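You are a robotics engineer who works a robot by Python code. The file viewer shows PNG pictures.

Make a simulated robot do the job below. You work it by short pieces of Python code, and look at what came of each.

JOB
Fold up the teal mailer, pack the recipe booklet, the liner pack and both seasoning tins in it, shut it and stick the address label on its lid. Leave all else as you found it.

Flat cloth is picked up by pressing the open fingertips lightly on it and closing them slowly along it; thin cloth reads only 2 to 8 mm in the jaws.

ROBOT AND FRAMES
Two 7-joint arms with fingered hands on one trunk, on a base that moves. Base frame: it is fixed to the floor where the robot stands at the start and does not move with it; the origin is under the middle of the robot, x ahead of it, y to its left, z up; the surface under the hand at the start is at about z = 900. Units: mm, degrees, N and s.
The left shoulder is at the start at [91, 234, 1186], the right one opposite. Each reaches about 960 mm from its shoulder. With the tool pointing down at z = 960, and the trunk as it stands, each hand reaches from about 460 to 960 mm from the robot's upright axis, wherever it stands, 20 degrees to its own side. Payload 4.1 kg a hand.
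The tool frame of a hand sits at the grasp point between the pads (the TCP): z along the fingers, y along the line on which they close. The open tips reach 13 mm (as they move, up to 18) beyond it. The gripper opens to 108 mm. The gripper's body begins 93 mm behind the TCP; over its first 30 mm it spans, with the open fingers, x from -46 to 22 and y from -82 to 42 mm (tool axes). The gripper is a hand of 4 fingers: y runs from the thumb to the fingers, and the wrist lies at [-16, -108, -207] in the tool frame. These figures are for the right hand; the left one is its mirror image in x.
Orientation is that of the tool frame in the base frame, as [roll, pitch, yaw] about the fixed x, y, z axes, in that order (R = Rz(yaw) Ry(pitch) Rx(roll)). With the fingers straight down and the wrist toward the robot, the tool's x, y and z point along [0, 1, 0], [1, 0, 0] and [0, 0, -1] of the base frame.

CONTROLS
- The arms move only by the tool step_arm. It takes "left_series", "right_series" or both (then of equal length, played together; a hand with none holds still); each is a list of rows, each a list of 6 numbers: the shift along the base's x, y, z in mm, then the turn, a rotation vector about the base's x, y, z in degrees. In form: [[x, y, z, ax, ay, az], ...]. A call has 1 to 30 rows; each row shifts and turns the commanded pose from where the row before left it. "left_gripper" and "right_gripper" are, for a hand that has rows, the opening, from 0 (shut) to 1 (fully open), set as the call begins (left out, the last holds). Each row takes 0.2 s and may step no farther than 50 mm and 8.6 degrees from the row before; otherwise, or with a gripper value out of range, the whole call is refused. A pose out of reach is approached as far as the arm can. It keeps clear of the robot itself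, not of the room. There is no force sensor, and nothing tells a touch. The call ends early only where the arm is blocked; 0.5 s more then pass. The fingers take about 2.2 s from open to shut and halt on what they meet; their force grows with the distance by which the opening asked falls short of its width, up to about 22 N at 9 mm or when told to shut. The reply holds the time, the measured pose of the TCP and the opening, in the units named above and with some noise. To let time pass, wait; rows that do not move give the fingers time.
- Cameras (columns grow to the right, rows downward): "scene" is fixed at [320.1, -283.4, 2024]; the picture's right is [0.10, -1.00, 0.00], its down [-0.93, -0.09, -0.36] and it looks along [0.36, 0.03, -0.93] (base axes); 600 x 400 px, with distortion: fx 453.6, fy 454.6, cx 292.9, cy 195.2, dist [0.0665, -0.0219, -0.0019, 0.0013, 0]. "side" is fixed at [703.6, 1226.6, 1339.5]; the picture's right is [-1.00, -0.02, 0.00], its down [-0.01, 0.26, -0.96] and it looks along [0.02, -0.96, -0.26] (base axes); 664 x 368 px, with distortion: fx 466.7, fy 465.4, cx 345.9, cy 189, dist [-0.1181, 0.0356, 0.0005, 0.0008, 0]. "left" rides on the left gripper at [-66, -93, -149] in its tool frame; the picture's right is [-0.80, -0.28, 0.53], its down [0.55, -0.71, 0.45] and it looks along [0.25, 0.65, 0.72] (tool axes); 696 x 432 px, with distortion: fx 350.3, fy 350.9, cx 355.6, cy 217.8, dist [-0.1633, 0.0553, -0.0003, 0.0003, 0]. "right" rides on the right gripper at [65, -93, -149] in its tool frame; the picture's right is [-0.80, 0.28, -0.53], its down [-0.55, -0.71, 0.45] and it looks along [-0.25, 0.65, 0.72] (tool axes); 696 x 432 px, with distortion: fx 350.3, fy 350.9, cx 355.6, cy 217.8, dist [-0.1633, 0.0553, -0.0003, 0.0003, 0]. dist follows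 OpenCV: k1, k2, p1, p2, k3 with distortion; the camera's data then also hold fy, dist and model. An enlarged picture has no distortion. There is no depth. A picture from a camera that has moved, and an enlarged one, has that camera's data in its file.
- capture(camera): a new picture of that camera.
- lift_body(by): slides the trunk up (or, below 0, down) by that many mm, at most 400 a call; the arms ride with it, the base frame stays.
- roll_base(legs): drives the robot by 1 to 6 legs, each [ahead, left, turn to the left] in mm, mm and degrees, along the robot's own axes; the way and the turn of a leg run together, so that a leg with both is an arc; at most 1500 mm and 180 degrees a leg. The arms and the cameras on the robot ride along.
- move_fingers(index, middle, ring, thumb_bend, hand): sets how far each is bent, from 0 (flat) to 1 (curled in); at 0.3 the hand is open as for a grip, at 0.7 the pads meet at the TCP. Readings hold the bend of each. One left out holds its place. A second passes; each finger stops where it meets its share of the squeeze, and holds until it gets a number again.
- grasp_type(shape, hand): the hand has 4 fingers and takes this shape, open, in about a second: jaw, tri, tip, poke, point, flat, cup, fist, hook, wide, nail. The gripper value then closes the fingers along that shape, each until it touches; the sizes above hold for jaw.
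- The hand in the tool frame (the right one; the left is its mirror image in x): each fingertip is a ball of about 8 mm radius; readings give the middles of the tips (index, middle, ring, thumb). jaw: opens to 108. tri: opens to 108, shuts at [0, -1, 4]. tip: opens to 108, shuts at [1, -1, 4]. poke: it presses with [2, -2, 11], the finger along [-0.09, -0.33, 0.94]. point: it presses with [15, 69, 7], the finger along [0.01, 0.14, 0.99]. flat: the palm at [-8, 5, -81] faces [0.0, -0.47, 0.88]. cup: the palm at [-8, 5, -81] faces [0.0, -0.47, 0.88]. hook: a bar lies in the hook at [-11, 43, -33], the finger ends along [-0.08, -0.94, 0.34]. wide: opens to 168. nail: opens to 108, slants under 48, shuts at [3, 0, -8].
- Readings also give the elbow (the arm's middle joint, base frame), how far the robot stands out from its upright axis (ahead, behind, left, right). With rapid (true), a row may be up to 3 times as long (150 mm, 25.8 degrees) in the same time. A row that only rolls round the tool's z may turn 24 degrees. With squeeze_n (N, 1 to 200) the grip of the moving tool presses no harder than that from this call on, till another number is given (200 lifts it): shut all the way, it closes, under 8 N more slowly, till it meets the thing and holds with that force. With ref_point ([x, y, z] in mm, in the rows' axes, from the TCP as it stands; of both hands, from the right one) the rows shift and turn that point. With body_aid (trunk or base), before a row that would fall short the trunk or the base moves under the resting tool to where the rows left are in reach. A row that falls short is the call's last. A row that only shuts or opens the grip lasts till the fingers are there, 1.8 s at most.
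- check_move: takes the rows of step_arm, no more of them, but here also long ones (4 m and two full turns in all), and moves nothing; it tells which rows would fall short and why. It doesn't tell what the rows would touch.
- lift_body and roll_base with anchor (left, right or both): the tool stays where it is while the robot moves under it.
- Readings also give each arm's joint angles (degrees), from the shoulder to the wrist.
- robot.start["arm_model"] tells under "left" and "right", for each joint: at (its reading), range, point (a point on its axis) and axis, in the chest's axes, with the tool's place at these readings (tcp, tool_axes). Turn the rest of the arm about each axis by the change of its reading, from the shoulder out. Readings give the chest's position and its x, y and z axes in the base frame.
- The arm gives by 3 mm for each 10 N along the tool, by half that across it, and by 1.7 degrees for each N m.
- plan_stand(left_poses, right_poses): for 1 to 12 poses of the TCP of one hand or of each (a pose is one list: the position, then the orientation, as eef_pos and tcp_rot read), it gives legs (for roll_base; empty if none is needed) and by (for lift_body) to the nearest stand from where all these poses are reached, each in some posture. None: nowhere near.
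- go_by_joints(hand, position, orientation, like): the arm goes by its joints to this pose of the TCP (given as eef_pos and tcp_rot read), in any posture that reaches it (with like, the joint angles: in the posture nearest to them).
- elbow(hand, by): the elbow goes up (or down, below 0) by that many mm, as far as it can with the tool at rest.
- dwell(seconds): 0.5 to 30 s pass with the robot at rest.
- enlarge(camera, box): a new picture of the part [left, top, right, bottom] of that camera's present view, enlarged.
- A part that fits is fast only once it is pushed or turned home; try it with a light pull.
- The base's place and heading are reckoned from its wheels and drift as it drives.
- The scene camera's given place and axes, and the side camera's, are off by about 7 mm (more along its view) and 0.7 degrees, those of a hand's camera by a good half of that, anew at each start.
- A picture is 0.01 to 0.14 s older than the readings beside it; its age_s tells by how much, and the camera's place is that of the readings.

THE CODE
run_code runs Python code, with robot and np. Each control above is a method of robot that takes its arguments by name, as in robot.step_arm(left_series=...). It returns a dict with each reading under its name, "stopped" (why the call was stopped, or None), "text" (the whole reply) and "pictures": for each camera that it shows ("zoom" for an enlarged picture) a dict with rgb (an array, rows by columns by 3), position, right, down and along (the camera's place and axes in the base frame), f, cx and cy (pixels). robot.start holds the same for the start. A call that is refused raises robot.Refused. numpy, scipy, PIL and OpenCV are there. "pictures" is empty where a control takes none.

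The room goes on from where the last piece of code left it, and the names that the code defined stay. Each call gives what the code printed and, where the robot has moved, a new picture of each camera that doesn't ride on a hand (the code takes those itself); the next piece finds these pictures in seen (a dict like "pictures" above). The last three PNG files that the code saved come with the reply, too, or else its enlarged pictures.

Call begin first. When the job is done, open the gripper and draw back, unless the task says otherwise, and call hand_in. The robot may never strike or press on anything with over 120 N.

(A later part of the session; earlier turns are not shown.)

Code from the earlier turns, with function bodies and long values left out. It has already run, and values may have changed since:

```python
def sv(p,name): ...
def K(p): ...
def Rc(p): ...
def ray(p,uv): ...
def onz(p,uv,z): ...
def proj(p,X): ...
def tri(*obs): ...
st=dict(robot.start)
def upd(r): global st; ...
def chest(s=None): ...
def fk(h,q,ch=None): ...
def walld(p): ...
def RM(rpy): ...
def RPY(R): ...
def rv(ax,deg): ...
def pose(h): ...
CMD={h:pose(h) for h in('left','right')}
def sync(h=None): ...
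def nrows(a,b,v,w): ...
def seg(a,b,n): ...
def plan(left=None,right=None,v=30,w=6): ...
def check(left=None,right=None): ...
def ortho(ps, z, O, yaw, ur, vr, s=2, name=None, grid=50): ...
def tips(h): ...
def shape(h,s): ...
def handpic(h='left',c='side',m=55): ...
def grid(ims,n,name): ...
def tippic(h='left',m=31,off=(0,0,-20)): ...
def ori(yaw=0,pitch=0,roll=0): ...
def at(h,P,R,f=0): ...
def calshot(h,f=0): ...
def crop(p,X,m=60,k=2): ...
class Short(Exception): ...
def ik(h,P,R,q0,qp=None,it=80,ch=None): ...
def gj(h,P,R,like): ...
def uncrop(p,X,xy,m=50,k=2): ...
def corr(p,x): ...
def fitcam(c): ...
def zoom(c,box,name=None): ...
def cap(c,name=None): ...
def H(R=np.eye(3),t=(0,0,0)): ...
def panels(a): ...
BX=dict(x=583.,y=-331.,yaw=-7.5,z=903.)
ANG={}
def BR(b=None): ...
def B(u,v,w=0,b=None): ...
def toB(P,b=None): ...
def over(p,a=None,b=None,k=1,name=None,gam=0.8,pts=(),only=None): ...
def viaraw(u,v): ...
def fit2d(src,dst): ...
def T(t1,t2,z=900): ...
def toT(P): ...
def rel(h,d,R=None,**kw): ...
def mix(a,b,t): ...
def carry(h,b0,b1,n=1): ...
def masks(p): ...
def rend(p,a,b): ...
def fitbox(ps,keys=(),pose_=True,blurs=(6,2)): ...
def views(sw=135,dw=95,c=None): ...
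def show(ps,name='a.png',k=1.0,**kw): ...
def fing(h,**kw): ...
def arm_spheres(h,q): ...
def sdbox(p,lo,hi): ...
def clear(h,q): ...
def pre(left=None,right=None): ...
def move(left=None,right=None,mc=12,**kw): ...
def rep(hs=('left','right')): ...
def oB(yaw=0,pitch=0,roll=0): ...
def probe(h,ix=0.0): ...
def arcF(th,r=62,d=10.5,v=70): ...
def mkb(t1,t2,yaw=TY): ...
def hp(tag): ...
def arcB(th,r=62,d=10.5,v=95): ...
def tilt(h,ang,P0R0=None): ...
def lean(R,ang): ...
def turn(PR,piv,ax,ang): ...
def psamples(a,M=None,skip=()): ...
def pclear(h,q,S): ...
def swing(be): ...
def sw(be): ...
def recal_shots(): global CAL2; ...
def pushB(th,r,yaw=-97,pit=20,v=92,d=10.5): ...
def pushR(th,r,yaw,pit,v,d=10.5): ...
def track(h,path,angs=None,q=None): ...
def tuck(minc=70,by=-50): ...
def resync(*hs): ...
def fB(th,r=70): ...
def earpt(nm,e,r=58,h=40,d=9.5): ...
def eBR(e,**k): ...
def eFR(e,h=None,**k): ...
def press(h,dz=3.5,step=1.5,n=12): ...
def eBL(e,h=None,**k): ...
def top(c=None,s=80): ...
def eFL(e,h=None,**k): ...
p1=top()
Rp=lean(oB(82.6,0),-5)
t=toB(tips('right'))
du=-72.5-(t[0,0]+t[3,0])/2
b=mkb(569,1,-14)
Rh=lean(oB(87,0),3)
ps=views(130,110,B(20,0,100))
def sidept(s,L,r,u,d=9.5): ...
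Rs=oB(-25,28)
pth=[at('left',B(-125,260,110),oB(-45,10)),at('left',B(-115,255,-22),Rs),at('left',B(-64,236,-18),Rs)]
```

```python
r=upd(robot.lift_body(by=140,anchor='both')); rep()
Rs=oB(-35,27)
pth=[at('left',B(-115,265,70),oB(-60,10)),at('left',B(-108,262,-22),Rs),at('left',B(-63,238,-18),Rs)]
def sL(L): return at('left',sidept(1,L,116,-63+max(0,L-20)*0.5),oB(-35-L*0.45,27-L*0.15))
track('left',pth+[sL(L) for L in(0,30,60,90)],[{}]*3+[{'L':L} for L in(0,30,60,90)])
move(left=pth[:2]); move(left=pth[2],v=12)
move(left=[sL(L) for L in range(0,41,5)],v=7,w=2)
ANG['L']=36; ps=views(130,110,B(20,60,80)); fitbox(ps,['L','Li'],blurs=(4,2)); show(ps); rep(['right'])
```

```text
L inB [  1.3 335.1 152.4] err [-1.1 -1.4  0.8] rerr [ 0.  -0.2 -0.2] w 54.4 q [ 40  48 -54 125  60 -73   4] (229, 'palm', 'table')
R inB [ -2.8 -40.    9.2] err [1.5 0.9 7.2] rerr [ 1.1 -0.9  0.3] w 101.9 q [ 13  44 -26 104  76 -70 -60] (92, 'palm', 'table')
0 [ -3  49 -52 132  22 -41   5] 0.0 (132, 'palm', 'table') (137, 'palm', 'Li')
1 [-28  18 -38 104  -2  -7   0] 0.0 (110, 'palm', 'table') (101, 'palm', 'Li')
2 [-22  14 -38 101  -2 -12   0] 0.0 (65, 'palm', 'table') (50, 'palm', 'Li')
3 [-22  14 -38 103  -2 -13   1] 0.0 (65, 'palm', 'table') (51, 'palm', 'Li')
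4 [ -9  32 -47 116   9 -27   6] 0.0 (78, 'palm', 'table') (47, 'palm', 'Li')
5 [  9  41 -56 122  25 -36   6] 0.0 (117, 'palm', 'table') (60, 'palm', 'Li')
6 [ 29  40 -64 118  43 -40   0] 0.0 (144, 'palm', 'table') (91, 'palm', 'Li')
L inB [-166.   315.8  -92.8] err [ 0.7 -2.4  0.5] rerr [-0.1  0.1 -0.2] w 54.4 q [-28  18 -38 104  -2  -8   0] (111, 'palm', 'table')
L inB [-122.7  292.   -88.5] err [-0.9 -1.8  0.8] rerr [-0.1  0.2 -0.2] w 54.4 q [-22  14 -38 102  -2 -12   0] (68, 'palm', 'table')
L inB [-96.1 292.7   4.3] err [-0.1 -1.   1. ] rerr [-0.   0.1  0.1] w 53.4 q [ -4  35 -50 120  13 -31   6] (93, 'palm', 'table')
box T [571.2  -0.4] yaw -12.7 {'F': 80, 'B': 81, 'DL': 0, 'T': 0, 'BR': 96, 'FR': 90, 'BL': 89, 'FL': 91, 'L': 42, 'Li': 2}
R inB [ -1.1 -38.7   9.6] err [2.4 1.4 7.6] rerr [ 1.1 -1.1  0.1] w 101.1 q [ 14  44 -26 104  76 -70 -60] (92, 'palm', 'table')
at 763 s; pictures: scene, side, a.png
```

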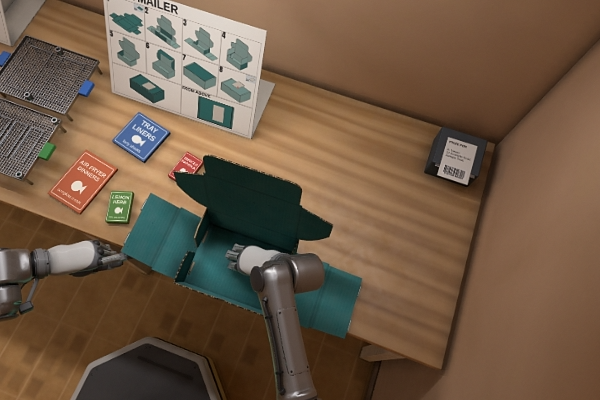

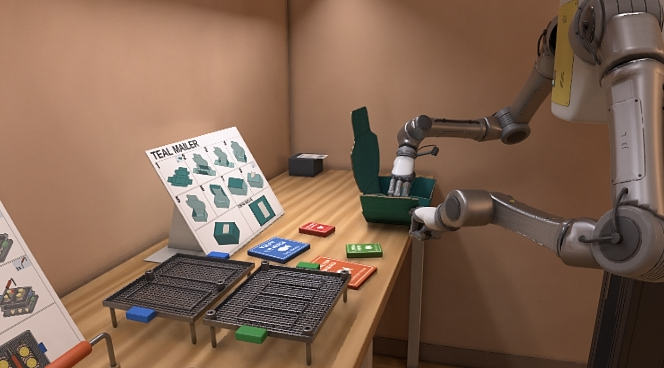

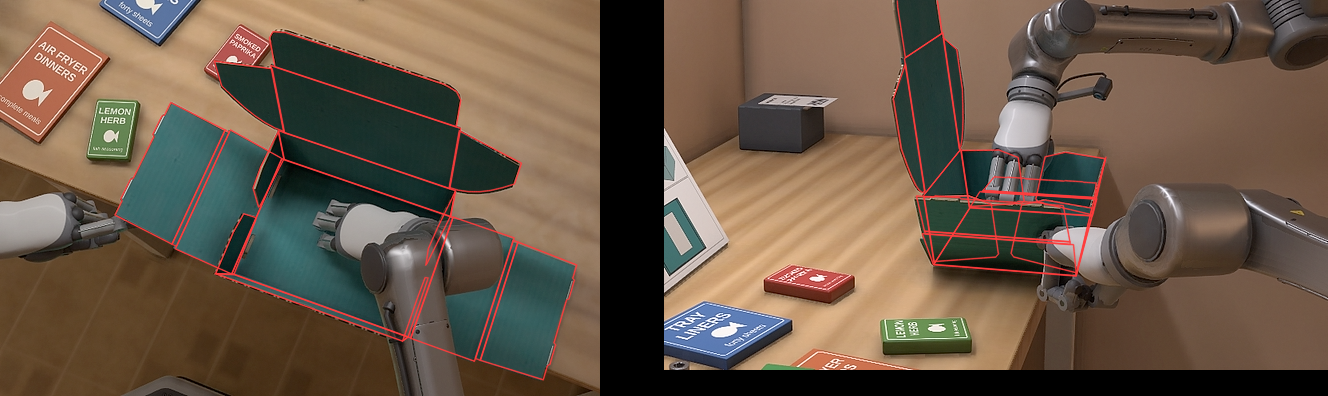

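```python
def innerpt(s,L,i,r,u,d=9.5):
    D=lambda a:np.array([np.cos(np.radians(a)),np.sin(np.radians(a))])
    p=np.array([121.5,-1.5])+84*D(L)+6.5*D(L+i/2)+r*D(L+i)+d*D(L+i-90)
    return B(u,s*p[0],p[1])
def sL(L): return at('left',sidept(1,L,116+max(0,L-40)*0.3,-63+max(0,L-20)*0.75),oB(-35-L*0.55,27-L*0.15))
move(left=[sL(L) for L in range(45,91,5)],v=7,w=3)
ANG['L']=85; ps=views(110,100,B(20,60,90)); fitbox(ps,['L','Li'],blurs=(4,2))
def iL(i): return at('left',innerpt(1,89,i,42,-10),oB(-86,13-i*0.25))
move(left=[iL(i) for i in range(10,81,10)],v=6,w=3)
ANG.update(L=87,Li=80); ps2=views(110,100,B(20,60,90)); fitbox(ps2,['B'],blurs=(4,2)); grid([over(p,a=dict(ANG,Li=5)) for p in ps]+[over(p) for p in ps2],2,'a.png'); rep(['right']); cap('right','b.png')
```

```text
L inB [ -7.6 224.6  80.1] err [-0.8 -1.   0. ] rerr [-0.2  0.2  0. ] w 56.2 q [ 43  44 -71 114  63 -34 -12] (162, 'palm', 'table')
box T [571.6  -0.1] yaw -12.7 {'F': 80, 'B': 81, 'DL': 0, 'T': 0, 'BR': 96, 'FR': 90, 'BL': 89, 'FL': 91, 'L': 81, 'Li': 74}
L inB [  0.2 186.   89.4] err [-2.2 -1.8  0.7] rerr [-0.6  0.1  0.1] w 57.8 q [ 55  33 -76 110  59 -55   2] (170, 'palm', 'table')
box T [572.4  -3.6] yaw -12.6 {'F': 80, 'B': 81, 'DL': 0, 'T': 0, 'BR': 96, 'FR': 90, 'BL': 89, 'FL': 91, 'L': 87, 'Li': 80}
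R inB [ -2.3 -35.8   9.9] err [2.3 1.  7.9] rerr [ 1.3 -1.   0.2] w 101.8 q [ 13  44 -26 104  76 -70 -60] (92, 'palm', 'table')
at 776 s; pictures: scene, side, a.png, b.png
```

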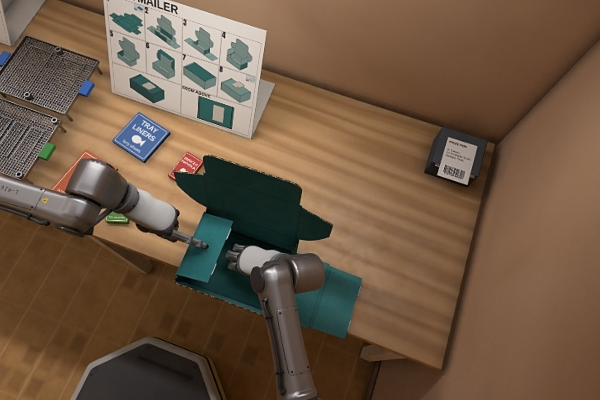

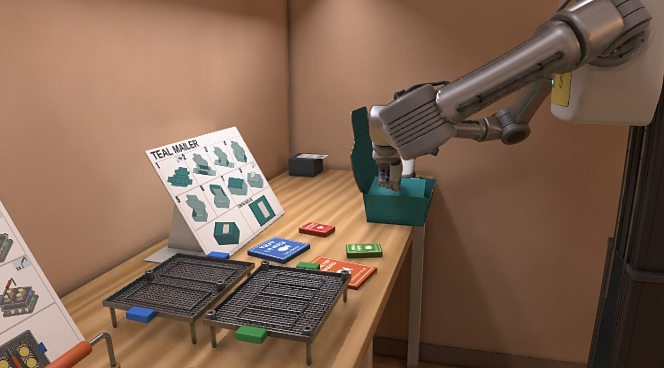

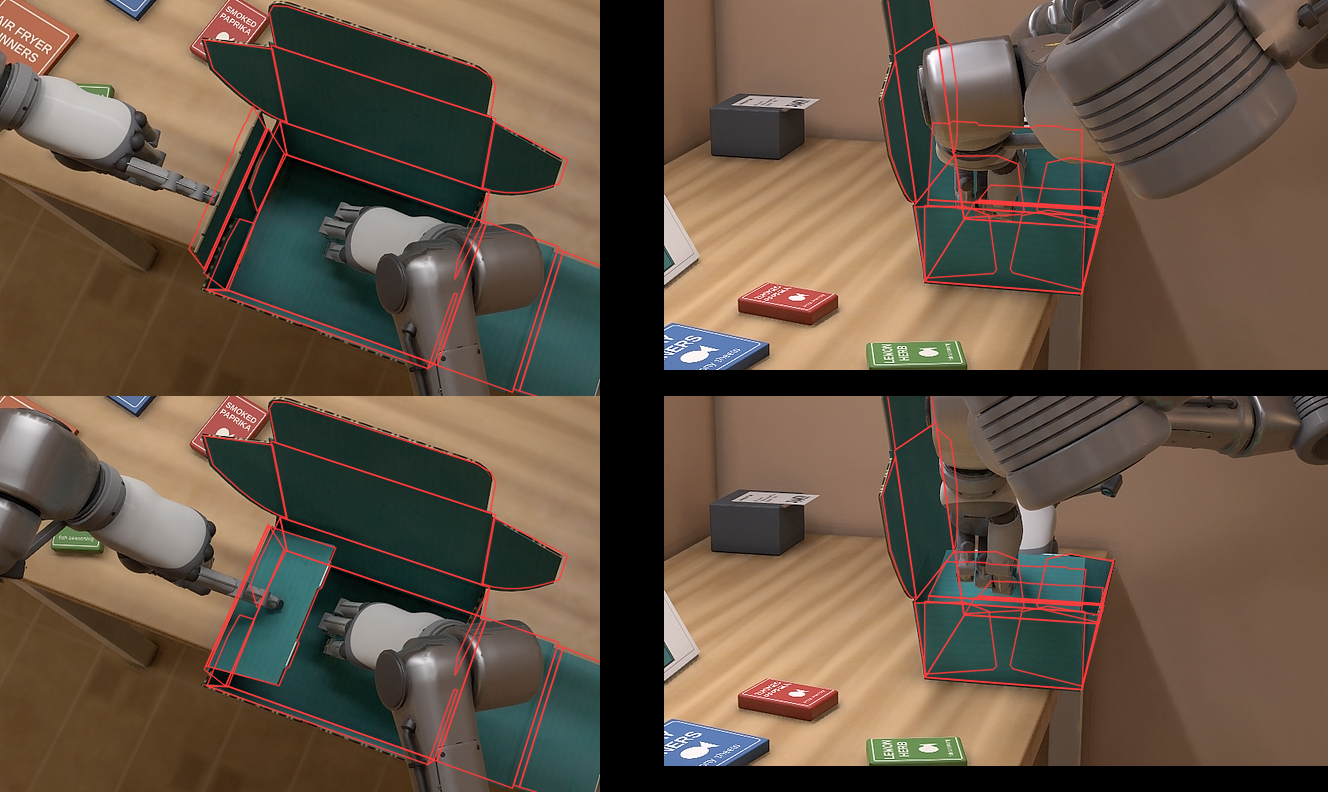

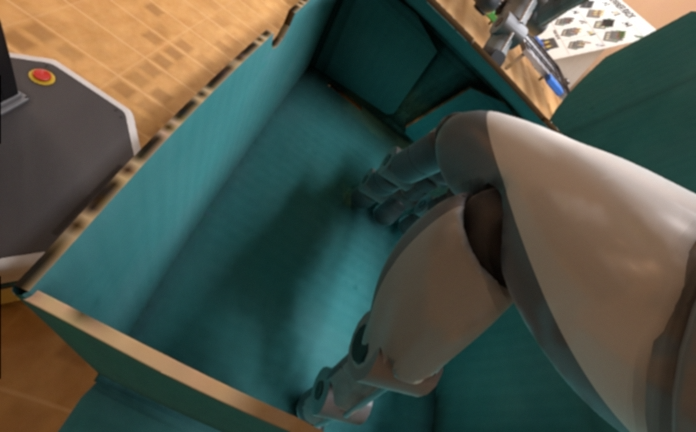

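```python
move(left=[iL(60),iL(45),at('left',innerpt(1,70,40,42,-10),oB(-86,5)),at('left',innerpt(1,50,35,42,-10),oB(-86,5)),at('left',B(-10,235,150),oB(-86,5))],v=10,w=3)
shape('left','jaw'); upd(robot.dwell(seconds=2))
ANG.update(L=60,Li=45); ps=views(110,100,B(20,60,90)); fitbox(ps,['L','Li'],blurs=(6,3)); show(ps); cap('right','b.png'); print(st['left_fingertips'])
```

```text
L inB [-10.3 337.2 112.2] err [-1.3 -1.7  1.9] rerr [-0.  -0.3  0.1] w 56.6 q [ 47  59 -71 122  74 -39 -18] (195, 'palm', 'table')
box T [572.5  -0.7] yaw -12.5 {'F': 80, 'B': 81, 'DL': 0, 'T': 0, 'BR': 96, 'FR': 90, 'BL': 89, 'FL': 91, 'L': 67, 'Li': 55}
[[-9.1, 62.1, 4.4], [10.2, 62.1, 4.0], [28.1, 61.3, 0.1], [7.3, -60.5, 2.3]]
at 787 s; pictures: scene, side, a.png, b.png
```

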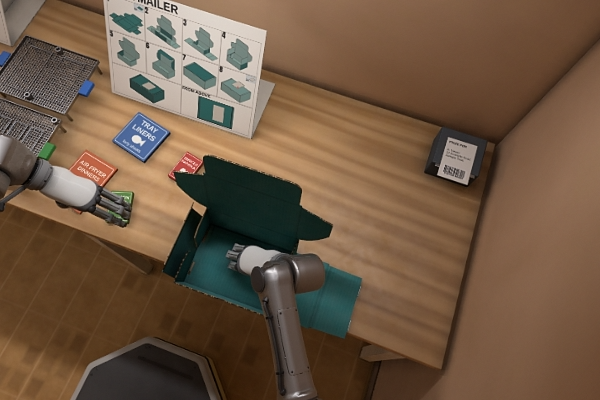

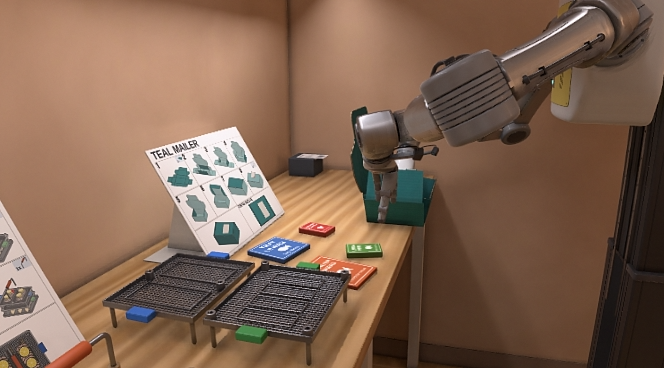

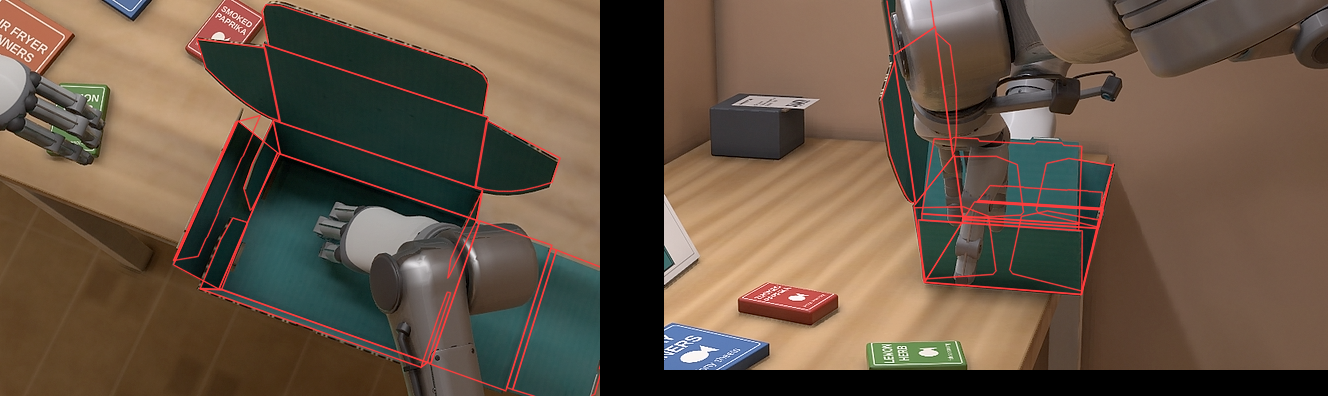

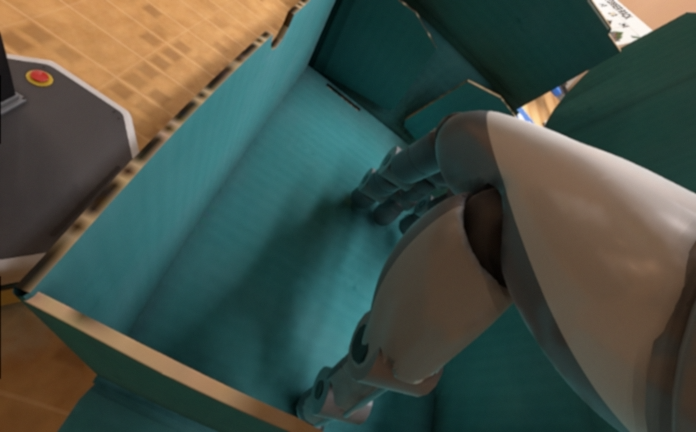

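```python
rel('right',[0,0,15],v=6); move(right=(B(0,-48,18),Rh),rg=0.78); upd(robot.dwell(seconds=0.7)); press('right',6.5,n=20)
fitbox(views(110,100,B(20,60,90)),['B'],blurs=(3,))
def jawpose(s,pf,pt,u=0):
    h='left' if s>0 else 'right'; f=toB(pf);t=toB(pt); d=np.array([-(f[1]-t[1])*s,f[2]-t[2]]); dist=np.linalg.norm(d); pit=np.degrees(np.arctan2(d[1],d[0]))
    R=oB(-90*s,pit); mid=(f+t)/2; mid[0]=u-8
    return (B(*mid)-R[:,2]*3.5,R),float(np.clip((dist-15)/108,0,1)),dist,pit
def openat(s,pf,pit):
    R=oB(-90*s,pit); f=toB(pf); f[0]=-8; return (B(*f)-R@np.array([0,62,4]),R)
pth=[openat(1,B(0,190,150),36)]+[openat(1,innerpt(1,L,i,56,0),36) for L,i in((58,52),(68,56),(78,60),(89,68))]
track('left',pth,[{}]*2+[{'L':68},{'L':78},{'L':89,'Li':68}])
move(left=pth[0]); move(left=pth[1:],v=7); print(toB(tips('left')))
ANG.update(L=88,Li=68); ps=views(110,100,B(20,60,90)); show(ps); cap('left','b.png')
```

```text
R inB [ -3.2 -39.9  15.3] err [ 1.4 -0.1 -1.7] rerr [-0.1  0.  -0.1] w 104.1 q [ 14  44 -26 106  75 -71 -58] (98, 'palm', 'table')
R inB [  1.1 -47.5  17.6] err [ 1.2  0.3 -0.4] rerr [-0.3 -0.   0.1] w 84.6 q [ 14  45 -26 105  75 -71 -58] (100, 'palm', 'table')
press 8 7.8 [ 8.5 10.1 15.2  9.9]
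box T [572.5  -0.7] yaw -12.5 {'F': 80, 'B': 81, 'DL': 0, 'T': 0, 'BR': 96, 'FR': 90, 'BL': 89, 'FL': 91, 'L': 67, 'Li': 55}
0 [ 35  47 -55 108 116 -33 -66] 0.0 (132, 'wrist', 'racks') (118, 'palm', 'DL')
1 [ 36  43 -58 106 113 -30 -65] 0.0 (141, 'wrist', 'racks') (93, 'palm', 'DL')
2 [ 39  40 -62 105 109 -27 -61] 0.0 (148, 'wrist7', 'table') (79, 'palm', 'DL')
3 [ 41  37 -64 104 106 -24 -58] 0.0 (145, 'wrist7', 'table') (70, 'palm', 'DL')
4 [ 42  33 -67 101 104 -22 -56] 0.0 (132, 'wrist7', 'table') (67, 'palm', 'DL')
L inB [ -6.4 239.4 117.9] err [ 0.9 -3.4  1.1] rerr [0.1 0.1 0.3] w 103.9 q [ 34  47 -55 109 114 -32 -64] (136, 'wrist', 'racks')
L inB [ -6.9 122.   84.9] err [ 0.7 -2.3 -0.5] rerr [-0.1  0.1  0.2] w 103.9 q [ 41  33 -66 102 102 -22 -55] (134, 'wrist7', 'table')
[[-15.7  69.2 117.9]
 [  3.   69.7 119. ]
 [ 21.5  72.5 120.9]
 [  0.2 169.5  47.4]]
at 802 s; pictures: scene, side, a.png, b.png
```

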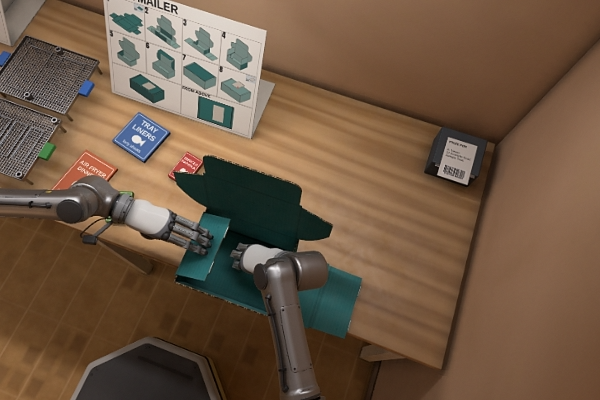

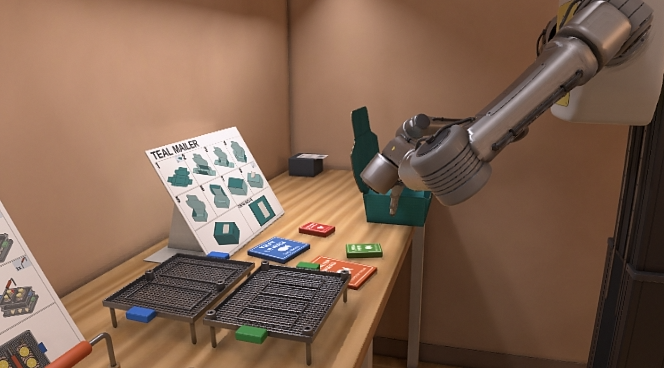

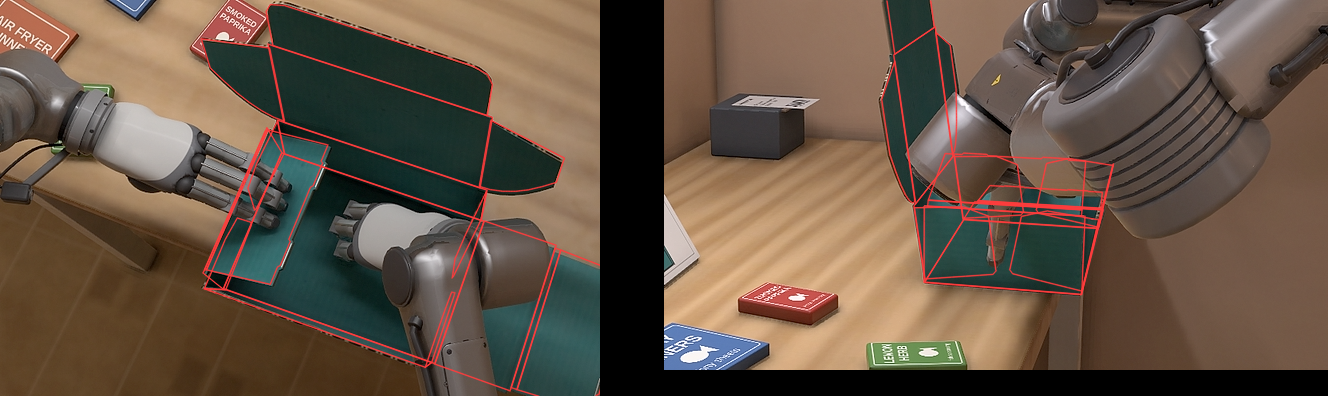

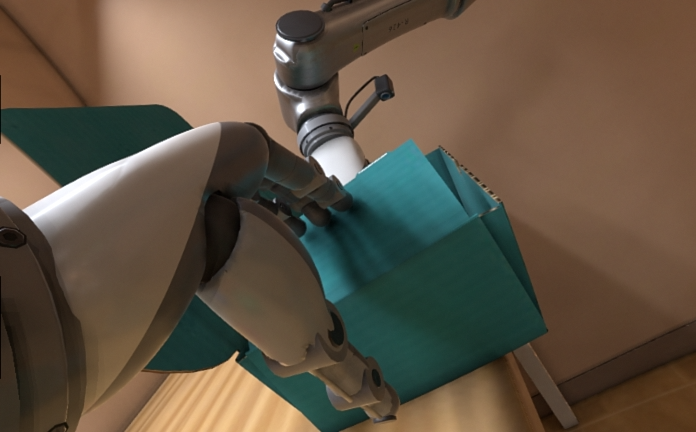

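```python
def roll(s,i,tv,th,r=56,L=90):
    h='left' if s>0 else 'right'
    t,g,dist,pit=jawpose(s,innerpt(s,L,i,r,0),B(0,s*tv,th))
    move(**{h:t,h[0]+'g':g},v=5,w=3,quiet=True)
    tp=toB(tips(h)); print('i',i,'open %.0f/%.0f pit %.0f'%(dist-15,st[h+'_grip_width'],pit),'want',toB(innerpt(s,L,i,r,0))[1:],'mid',tp[1,1:],'thumb',tp[3,1:],'err',pose(h)[0]-CMD[h][0])
for i,tv in((72,160),(76,150),(80,141),(85,133),(93,131),(102,131),(111,131),(120,131),(130,131)):
    roll(1,i,tv,46)
ANG.update(L=90,Li=130); ps=views(110,100,B(20,60,90)); show(ps); cap('left','b.png'); cap('right','c.png')
```

```text
i 72 open 100/101 pit 36 want [ 67.4 114.1] mid [ 65.3 113.8] thumb [151.9  48.6] err [ 0.6 -2.6  0.3]
i 76 open 91/84 pit 37 want [ 65.5 110.4] mid [ 66.3 107.8] thumb [131.6  57.9] err [ 0.5 -2.7  1. ]
i 80 open 83/81 pit 38 want [ 63.8 106.6] mid [ 60.9 106.6] thumb [136.8  47. ] err [-0.4 -3.2 -0.2]
i 85 open 75/61 pit 38 want [ 62.1 101.6] mid [67.6 98.6] thumb [127.   51.6] err [ 0.8 -0.1  0.5]
i 93 open 70/68 pit 34 want [60.4 93.5] mid [57.6 94.7] thumb [128.7  48.2] err [ 0.1 -2.3  1.8]
i 102 open 66/65 pit 28 want [59.7 84.2] mid [55.4 86.9] thumb [128.6  48.4] err [ 0.  -2.1  2.1]
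i 111 open 61/63 pit 22 want [60.5 75. ] mid [54.4 81.3] thumb [129.2  49.6] err [-0.6 -2.4  4.4]
i 120 open 56/61 pit 16 want [62.6 66. ] mid [54.4 74.7] thumb [128.6  52.2] err [-0.5 -2.8  6.4]
i 130 open 50/55 pit 9 want [66.6 56.5] mid [60.5 57.1] thumb [130.   45.8] err [ 0.2 -2.2  0.4]
at 811 s; pictures: scene, side, a.png, b.png, c.png
```

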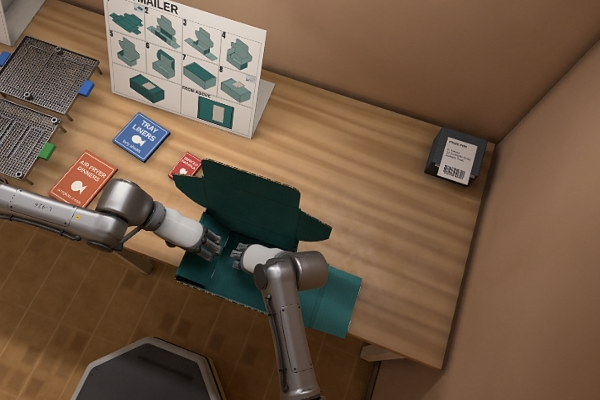

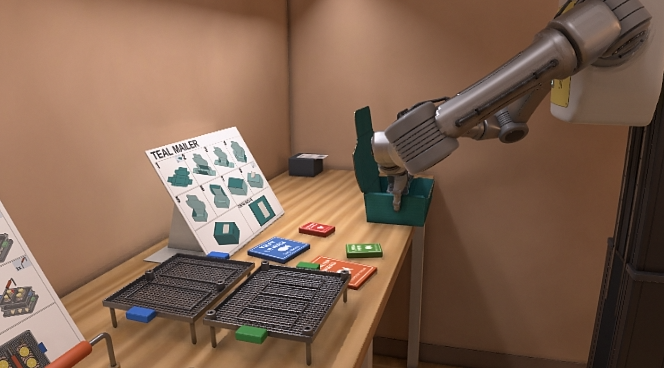

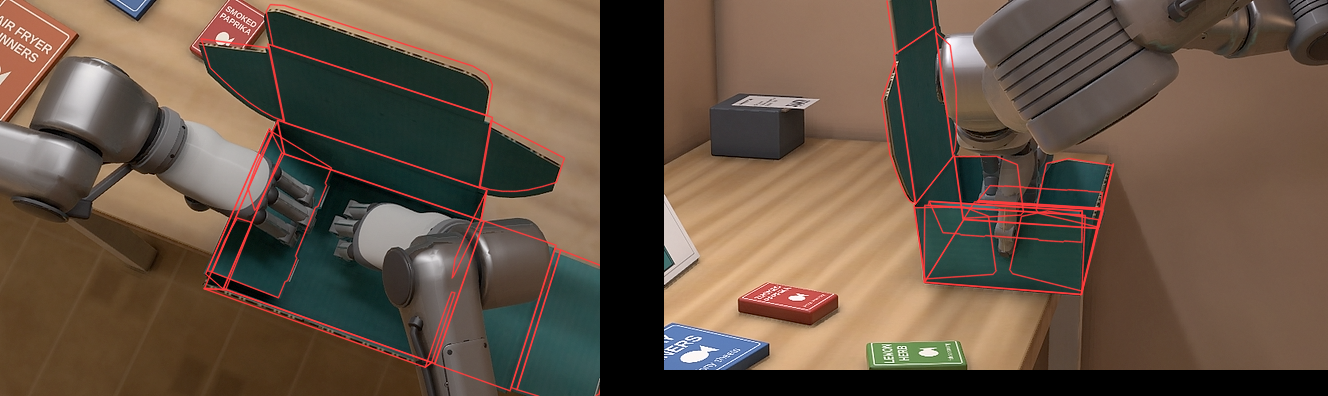

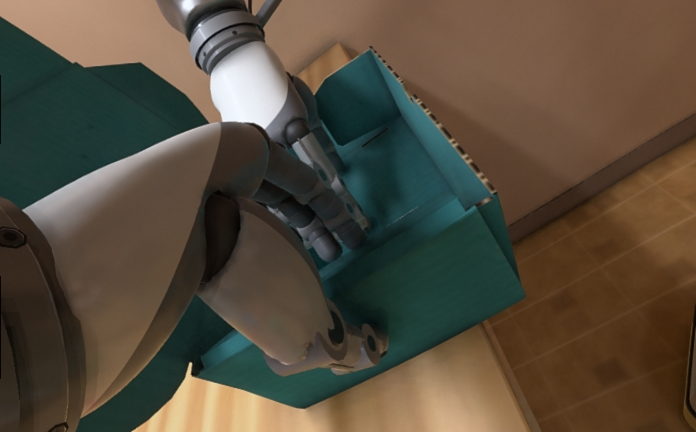

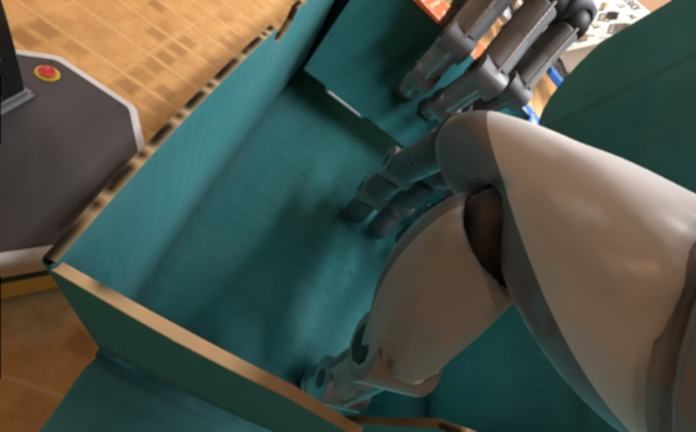

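```python
for i,th in((138,44),(146,41),(154,38),(162,35),(170,32)):
    roll(1,i,132,th,r=54)
ANG.update(L=90,Li=168); ps=views(110,100,B(20,60,90)); show(ps); cap('left','b.png'); cap('right','c.png')
```

```text
i 138 open 45/45 pit 7 want [72.2 51.1] mid [70.  52.1] thumb [132.6  46. ] err [ 0.1 -2.   1.4]
i 146 open 40/39 pit 4 want [77.2 44.9] mid [74.4 44.9] thumb [128.4  42.5] err [-0.3 -3.   0.7]
i 154 open 34/35 pit 2 want [83.  39.6] mid [82.2 42.3] thumb [129.6  42. ] err [ 0.6 -1.7  2.7]
i 162 open 28/32 pit 0 want [89.4 35.1] mid [85.8 37.7] thumb [127.6  38.3] err [ 0.3 -3.6  2.2]
i 170 open 21/28 pit -1 want [96.3 31.5] mid [92.1 38.6] thumb [129.3  39.9] err [ 0.5 -3.   5.7]
at 815 s; pictures: scene, side, a.png, b.png, c.png
```

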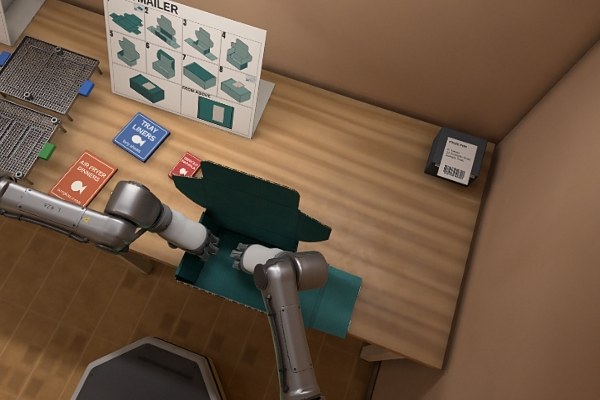

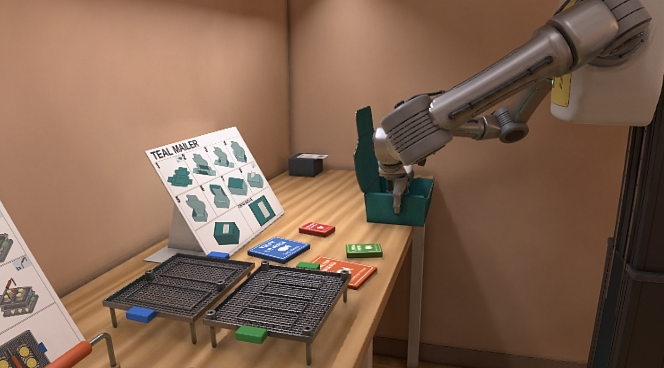

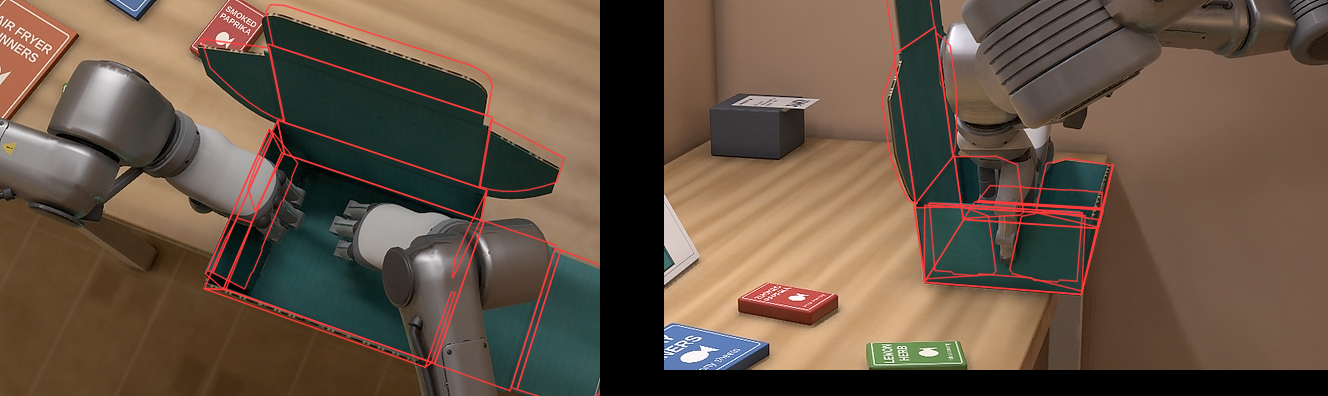

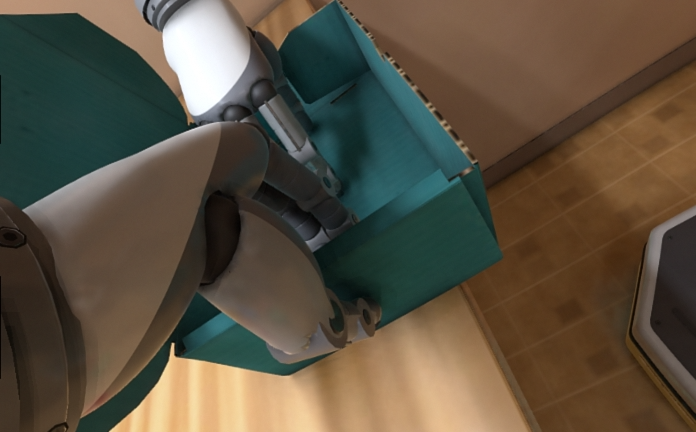

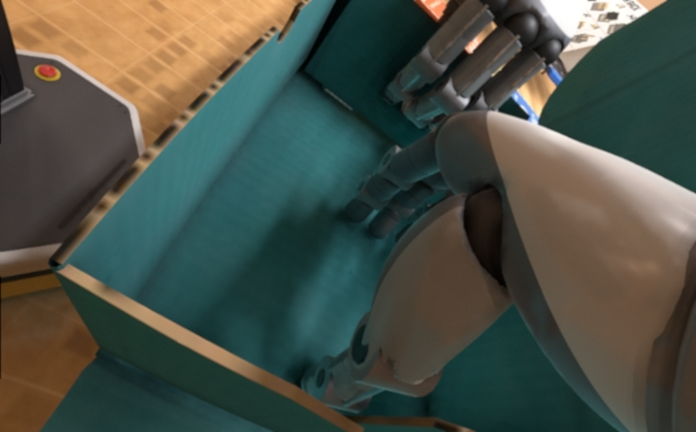

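```python
def squeeze(s,steps):
    h='left' if s>0 else 'right'
    for op,v,z in steps:
        move(**{h:(B(-8,s*v,z),oB(-90*s,0)),h[0]+'g':op/108},v=3,w=3,quiet=True,tol=14); upd(robot.dwell(seconds=0.5))
        tp=toB(tips(h)); print(op,st[h+'_grip_width'],'fing',tp[:3,1],tp[1,2].round(1),'thumb',tp[3,1:],'err',pose(h)[0]-CMD[h][0])
squeeze(1,[(16,116,40),(10,119,39),(4,120,38),(0,120,38)])
ANG.update(L=90,Li=180); ps=views(110,100,B(20,60,90)); show(ps); cap('left','b.png'); cap('right','c.png')
```

```text
16 24.0 fing [93.7 92.1 92.8] 39.2 thumb [127.9  40. ] err [-0.5 -4.9  1.7]
10 23.5 fing [96.2 94.5 95.2] 38.9 thumb [129.1  39.5] err [ 0.3 -5.6  2.4]
4 23.8 fing [96.  94.4 95. ] 39.4 thumb [129.4  41.1] err [-0.2 -6.7  3.8]
0 23.8 fing [96.1 94.5 95.1] 39.4 thumb [129.5  41.1] err [-0.2 -6.6  3.8]
at 820 s; pictures: scene, side, a.png, b.png, c.png
```

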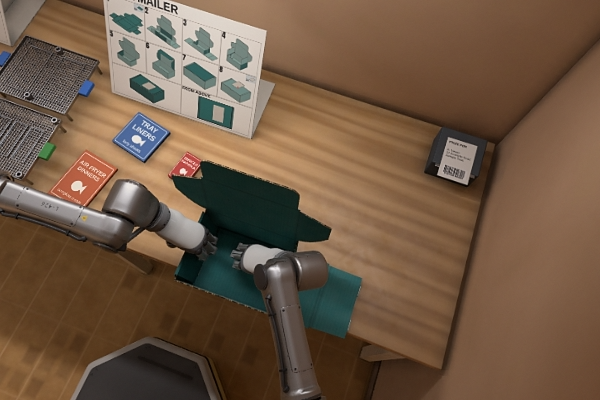

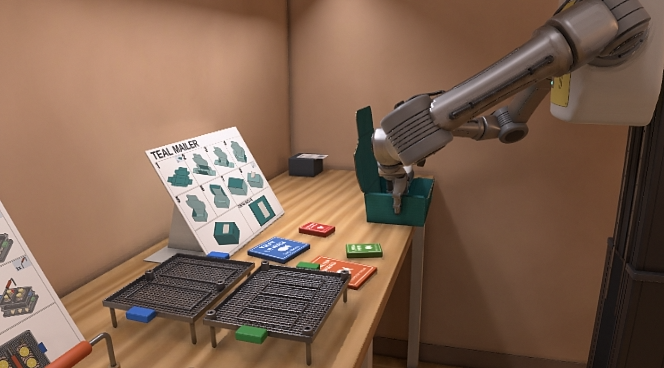

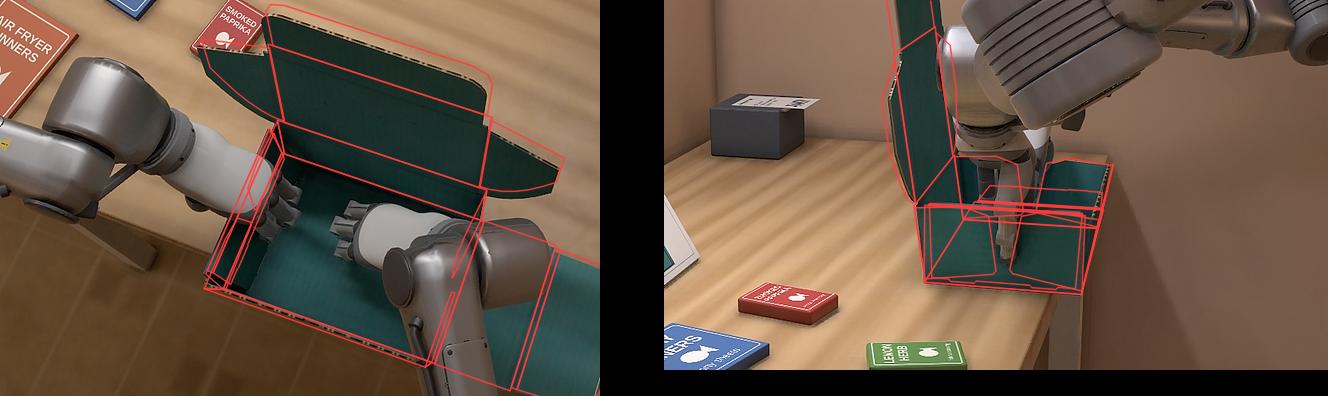

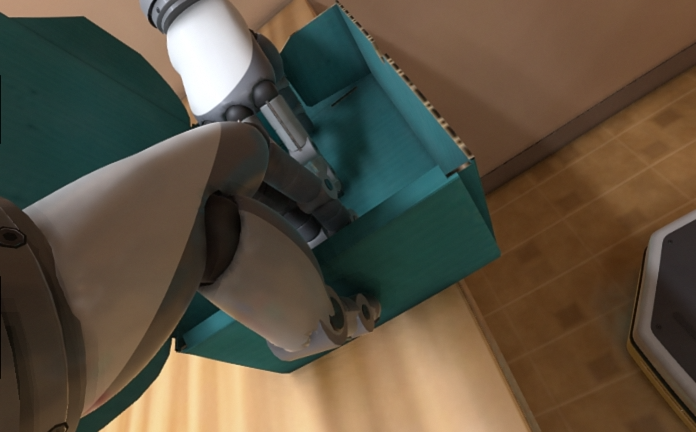

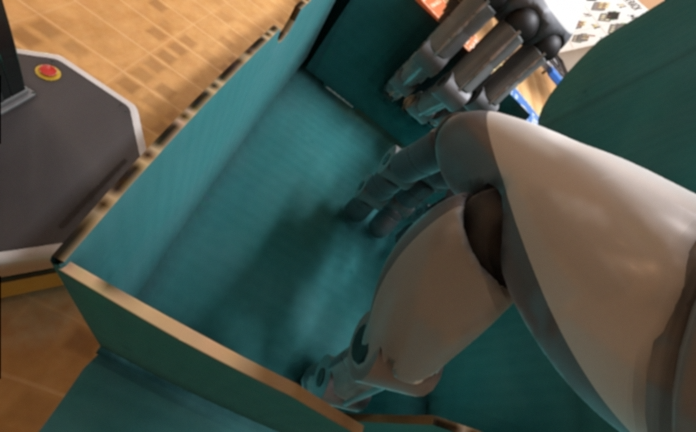

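```python
move(left=(B(-8,114,43),None),v=3,tol=14)
p1=zoom('right',[270,10,470,135]); p2=zoom('left',[380,120,540,220])
grid([p1['rgb'],p2['rgb']],2,'a.png')
```

```text
L inB [ -8.3 111.8  42.4] err [-0.8 -2.  -0.6] rerr [0.1 0.2 0.2] w 22.1 q [ 56  24 -82  99  58 -43  -2] (124, 'palm', 'table')
at 821 s; pictures: scene, side, a.png
```

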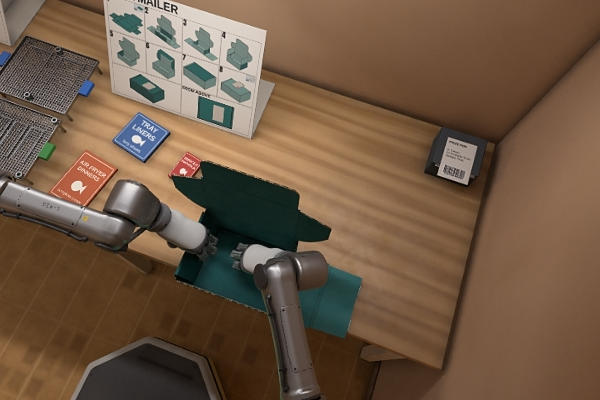

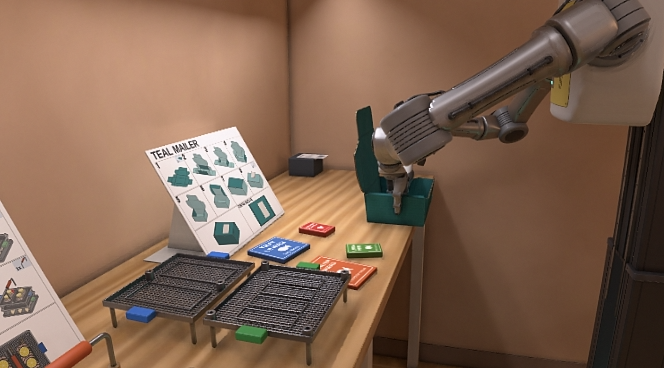

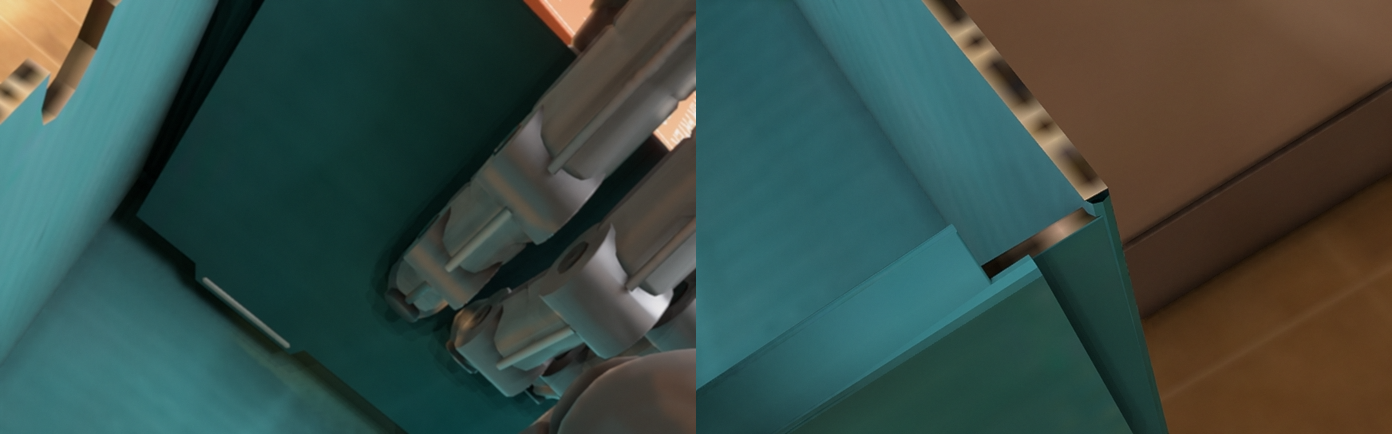

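```python
rel('right',[0,0,15],v=6); rep(['left'])
move(right=(B(0,-70,125),oB(88,0)),v=15)
move(right=(B(0,-200,125),oB(88,0)))
shape('right','flat'); upd(robot.dwell(seconds=2)); print(st['right_fingertips'])
Rf=oB(90,22)
def flatat(v,h):
    t=np.array(st['right_fingertips']); m=(t[0]+t[2])/2; return at('right',B(0,v,h),Rf,m)
track('right',[flatat(-100,110),flatat(-100,75)])
move(right=flatat(-102,100)); print(toB(tips('right')))
ps=views(110,100,B(20,0,90)); fitbox(ps,['B'],blurs=(3,)); show(ps); rep(['left'])
```

```text
R inB [  2.7 -49.8  19.5] err [ 2.2 -2.3  0. ] rerr [-0.1  0.  -0.1] w 85.3 q [ 14  45 -26 105  76 -72 -58] (101, 'palm', 'table')
L inB [ -6.7 110.9  43.9] err [ 0.5 -3.3  0.9] rerr [0.  0.2 0.1] w 22.1 q [ 56  25 -82 100  58 -43  -1] (125, 'palm', 'table')
R inB [  0.5 -71.9 122.5] err [ 0.1 -2.  -2.5] rerr [-0.3 -0.2  0.1] w 85.3 q [ 19  53 -20 113  87 -80 -52] (148, 'elbow', 'rwall')
R inB [   0.9 -202.4  122.6] err [ 0.4 -2.5 -2.4] rerr [-0.   0.   0.2] w 85.2 q [ 17  60 -13  99  97 -85 -70] (116, 'elbow', 'rwall')
[[12.0, 104.3, -26.2], [-12.2, 115.2, -21.5], [-35.2, 104.0, -25.8], [13.9, 53.9, -30.8]]
0 [ 17  50 -10  74 110 -91 -93] 0.0 (108, 'wrist', 'rwall') (72, 'palm', 'DR')
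1 [ 18  47 -12  67 108 -91 -98] 0.0 (83, 'palm', 'table') (76, 'palm', 'DR')
R inB [ -11.9 -189.3   36.3] err [-0.4 -0.4 -0.6] rerr [-0.3 -0.1 -0. ] w 103.7 q [ 16  49 -10  73 109 -91 -94] (107, 'wrist', 'rwall')
[[ -24.1 -102.1   99.2]
 [   0.1  -90.3   98.9]
 [  23.1 -102.3   98.8]
 [ -26.  -150.6   84.8]]
box T [574.   -0.8] yaw -13.1 {'F': 80, 'B': 84, 'DL': 0, 'T': 0, 'BR': 96, 'FR': 90, 'BL': 89, 'FL': 91, 'L': 90, 'Li': 180}
L inB [ -9.4 110.5  43.5] err [ 0.4 -3.7  0.5] rerr [0.1 0.4 0.1] w 21.2 q [ 56  25 -82 100  58 -43  -1] (126, 'palm', 'table')
at 830 s; pictures: scene, side, a.png
```

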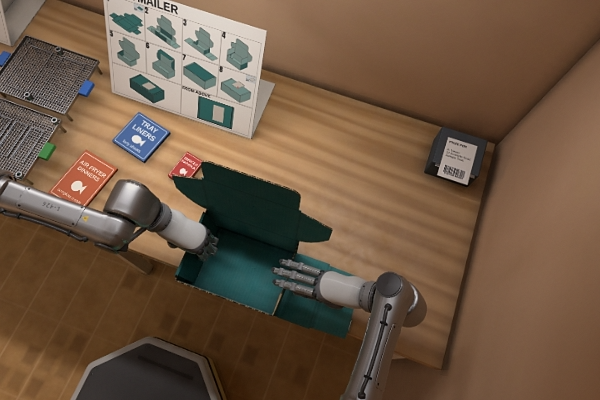

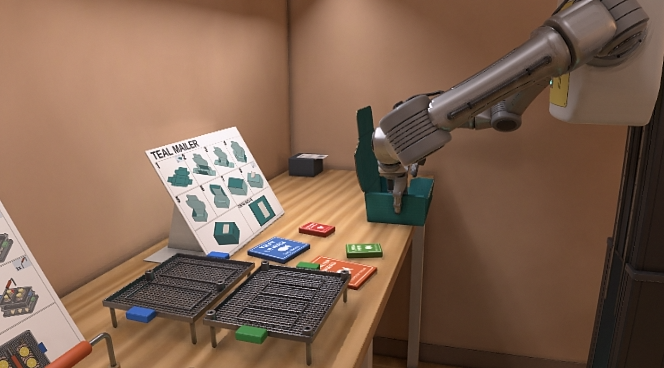

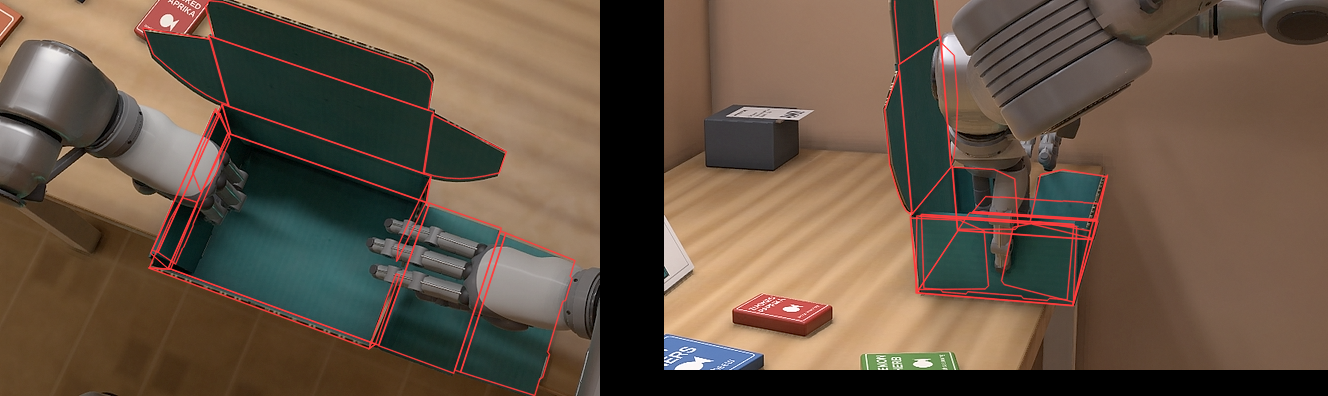

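```python
t0=list(st['right_fingertips'])
for h in(84,79,75,71,68):
    move(right=(CMD['right'][0]*[1,1,0]+[0,0,903+h-62.7],None),v=4,quiet=True,tol=14); upd(robot.dwell(seconds=0.5))
    print(h,toB(tips('right'))[:3,2],pose('right')[0]-CMD['right'][0],'left w',st['left_grip_width'],toB(tips('left'))[:,1])
ps=views(110,100,B(20,0,90)); ANG['F']=88; fitbox(ps,['B'],blurs=(3,)); show(ps); rep(['left']); zoom('left',[380,120,540,220],'b.png')
```

```text
84 [84.6 84.4 84.2] [0.7 0.7 0.3] left w 21.2 [ 94.2  94.   94.6 127.5]
79 [78.3 78.1 77.9] [ 0.6  0.9 -1. ] left w 21.2 [ 94.2  94.   94.6 127.5]
75 [76.5 76.4 76.9] [0.7 1.  0.9] left w 21.0 [ 94.2  93.9  94.6 127.5]
71 [75.  74.4 76.5] [0.4 0.4 2.1] left w 21.0 [ 94.3  94.   94.8 127.6]
68 [74.4 73.9 74.4] [ 1.4 -0.4  3.8] left w 20.9 [ 94.4  94.1  94.8 127.7]
box T [571.   -1.1] yaw -12.5 {'F': 88, 'B': 84, 'DL': 0, 'T': 0, 'BR': 96, 'FR': 90, 'BL': 89, 'FL': 91, 'L': 90, 'Li': 180}
L inB [ -5.3 110.9  43.6] err [ 0.3 -3.6  0.6] rerr [0.  0.2 0.1] w 20.9 q [ 56  24 -82  99  58 -43  -1] (124, 'palm', 'table')
at 838 s; pictures: scene, side, a.png, b.png
```

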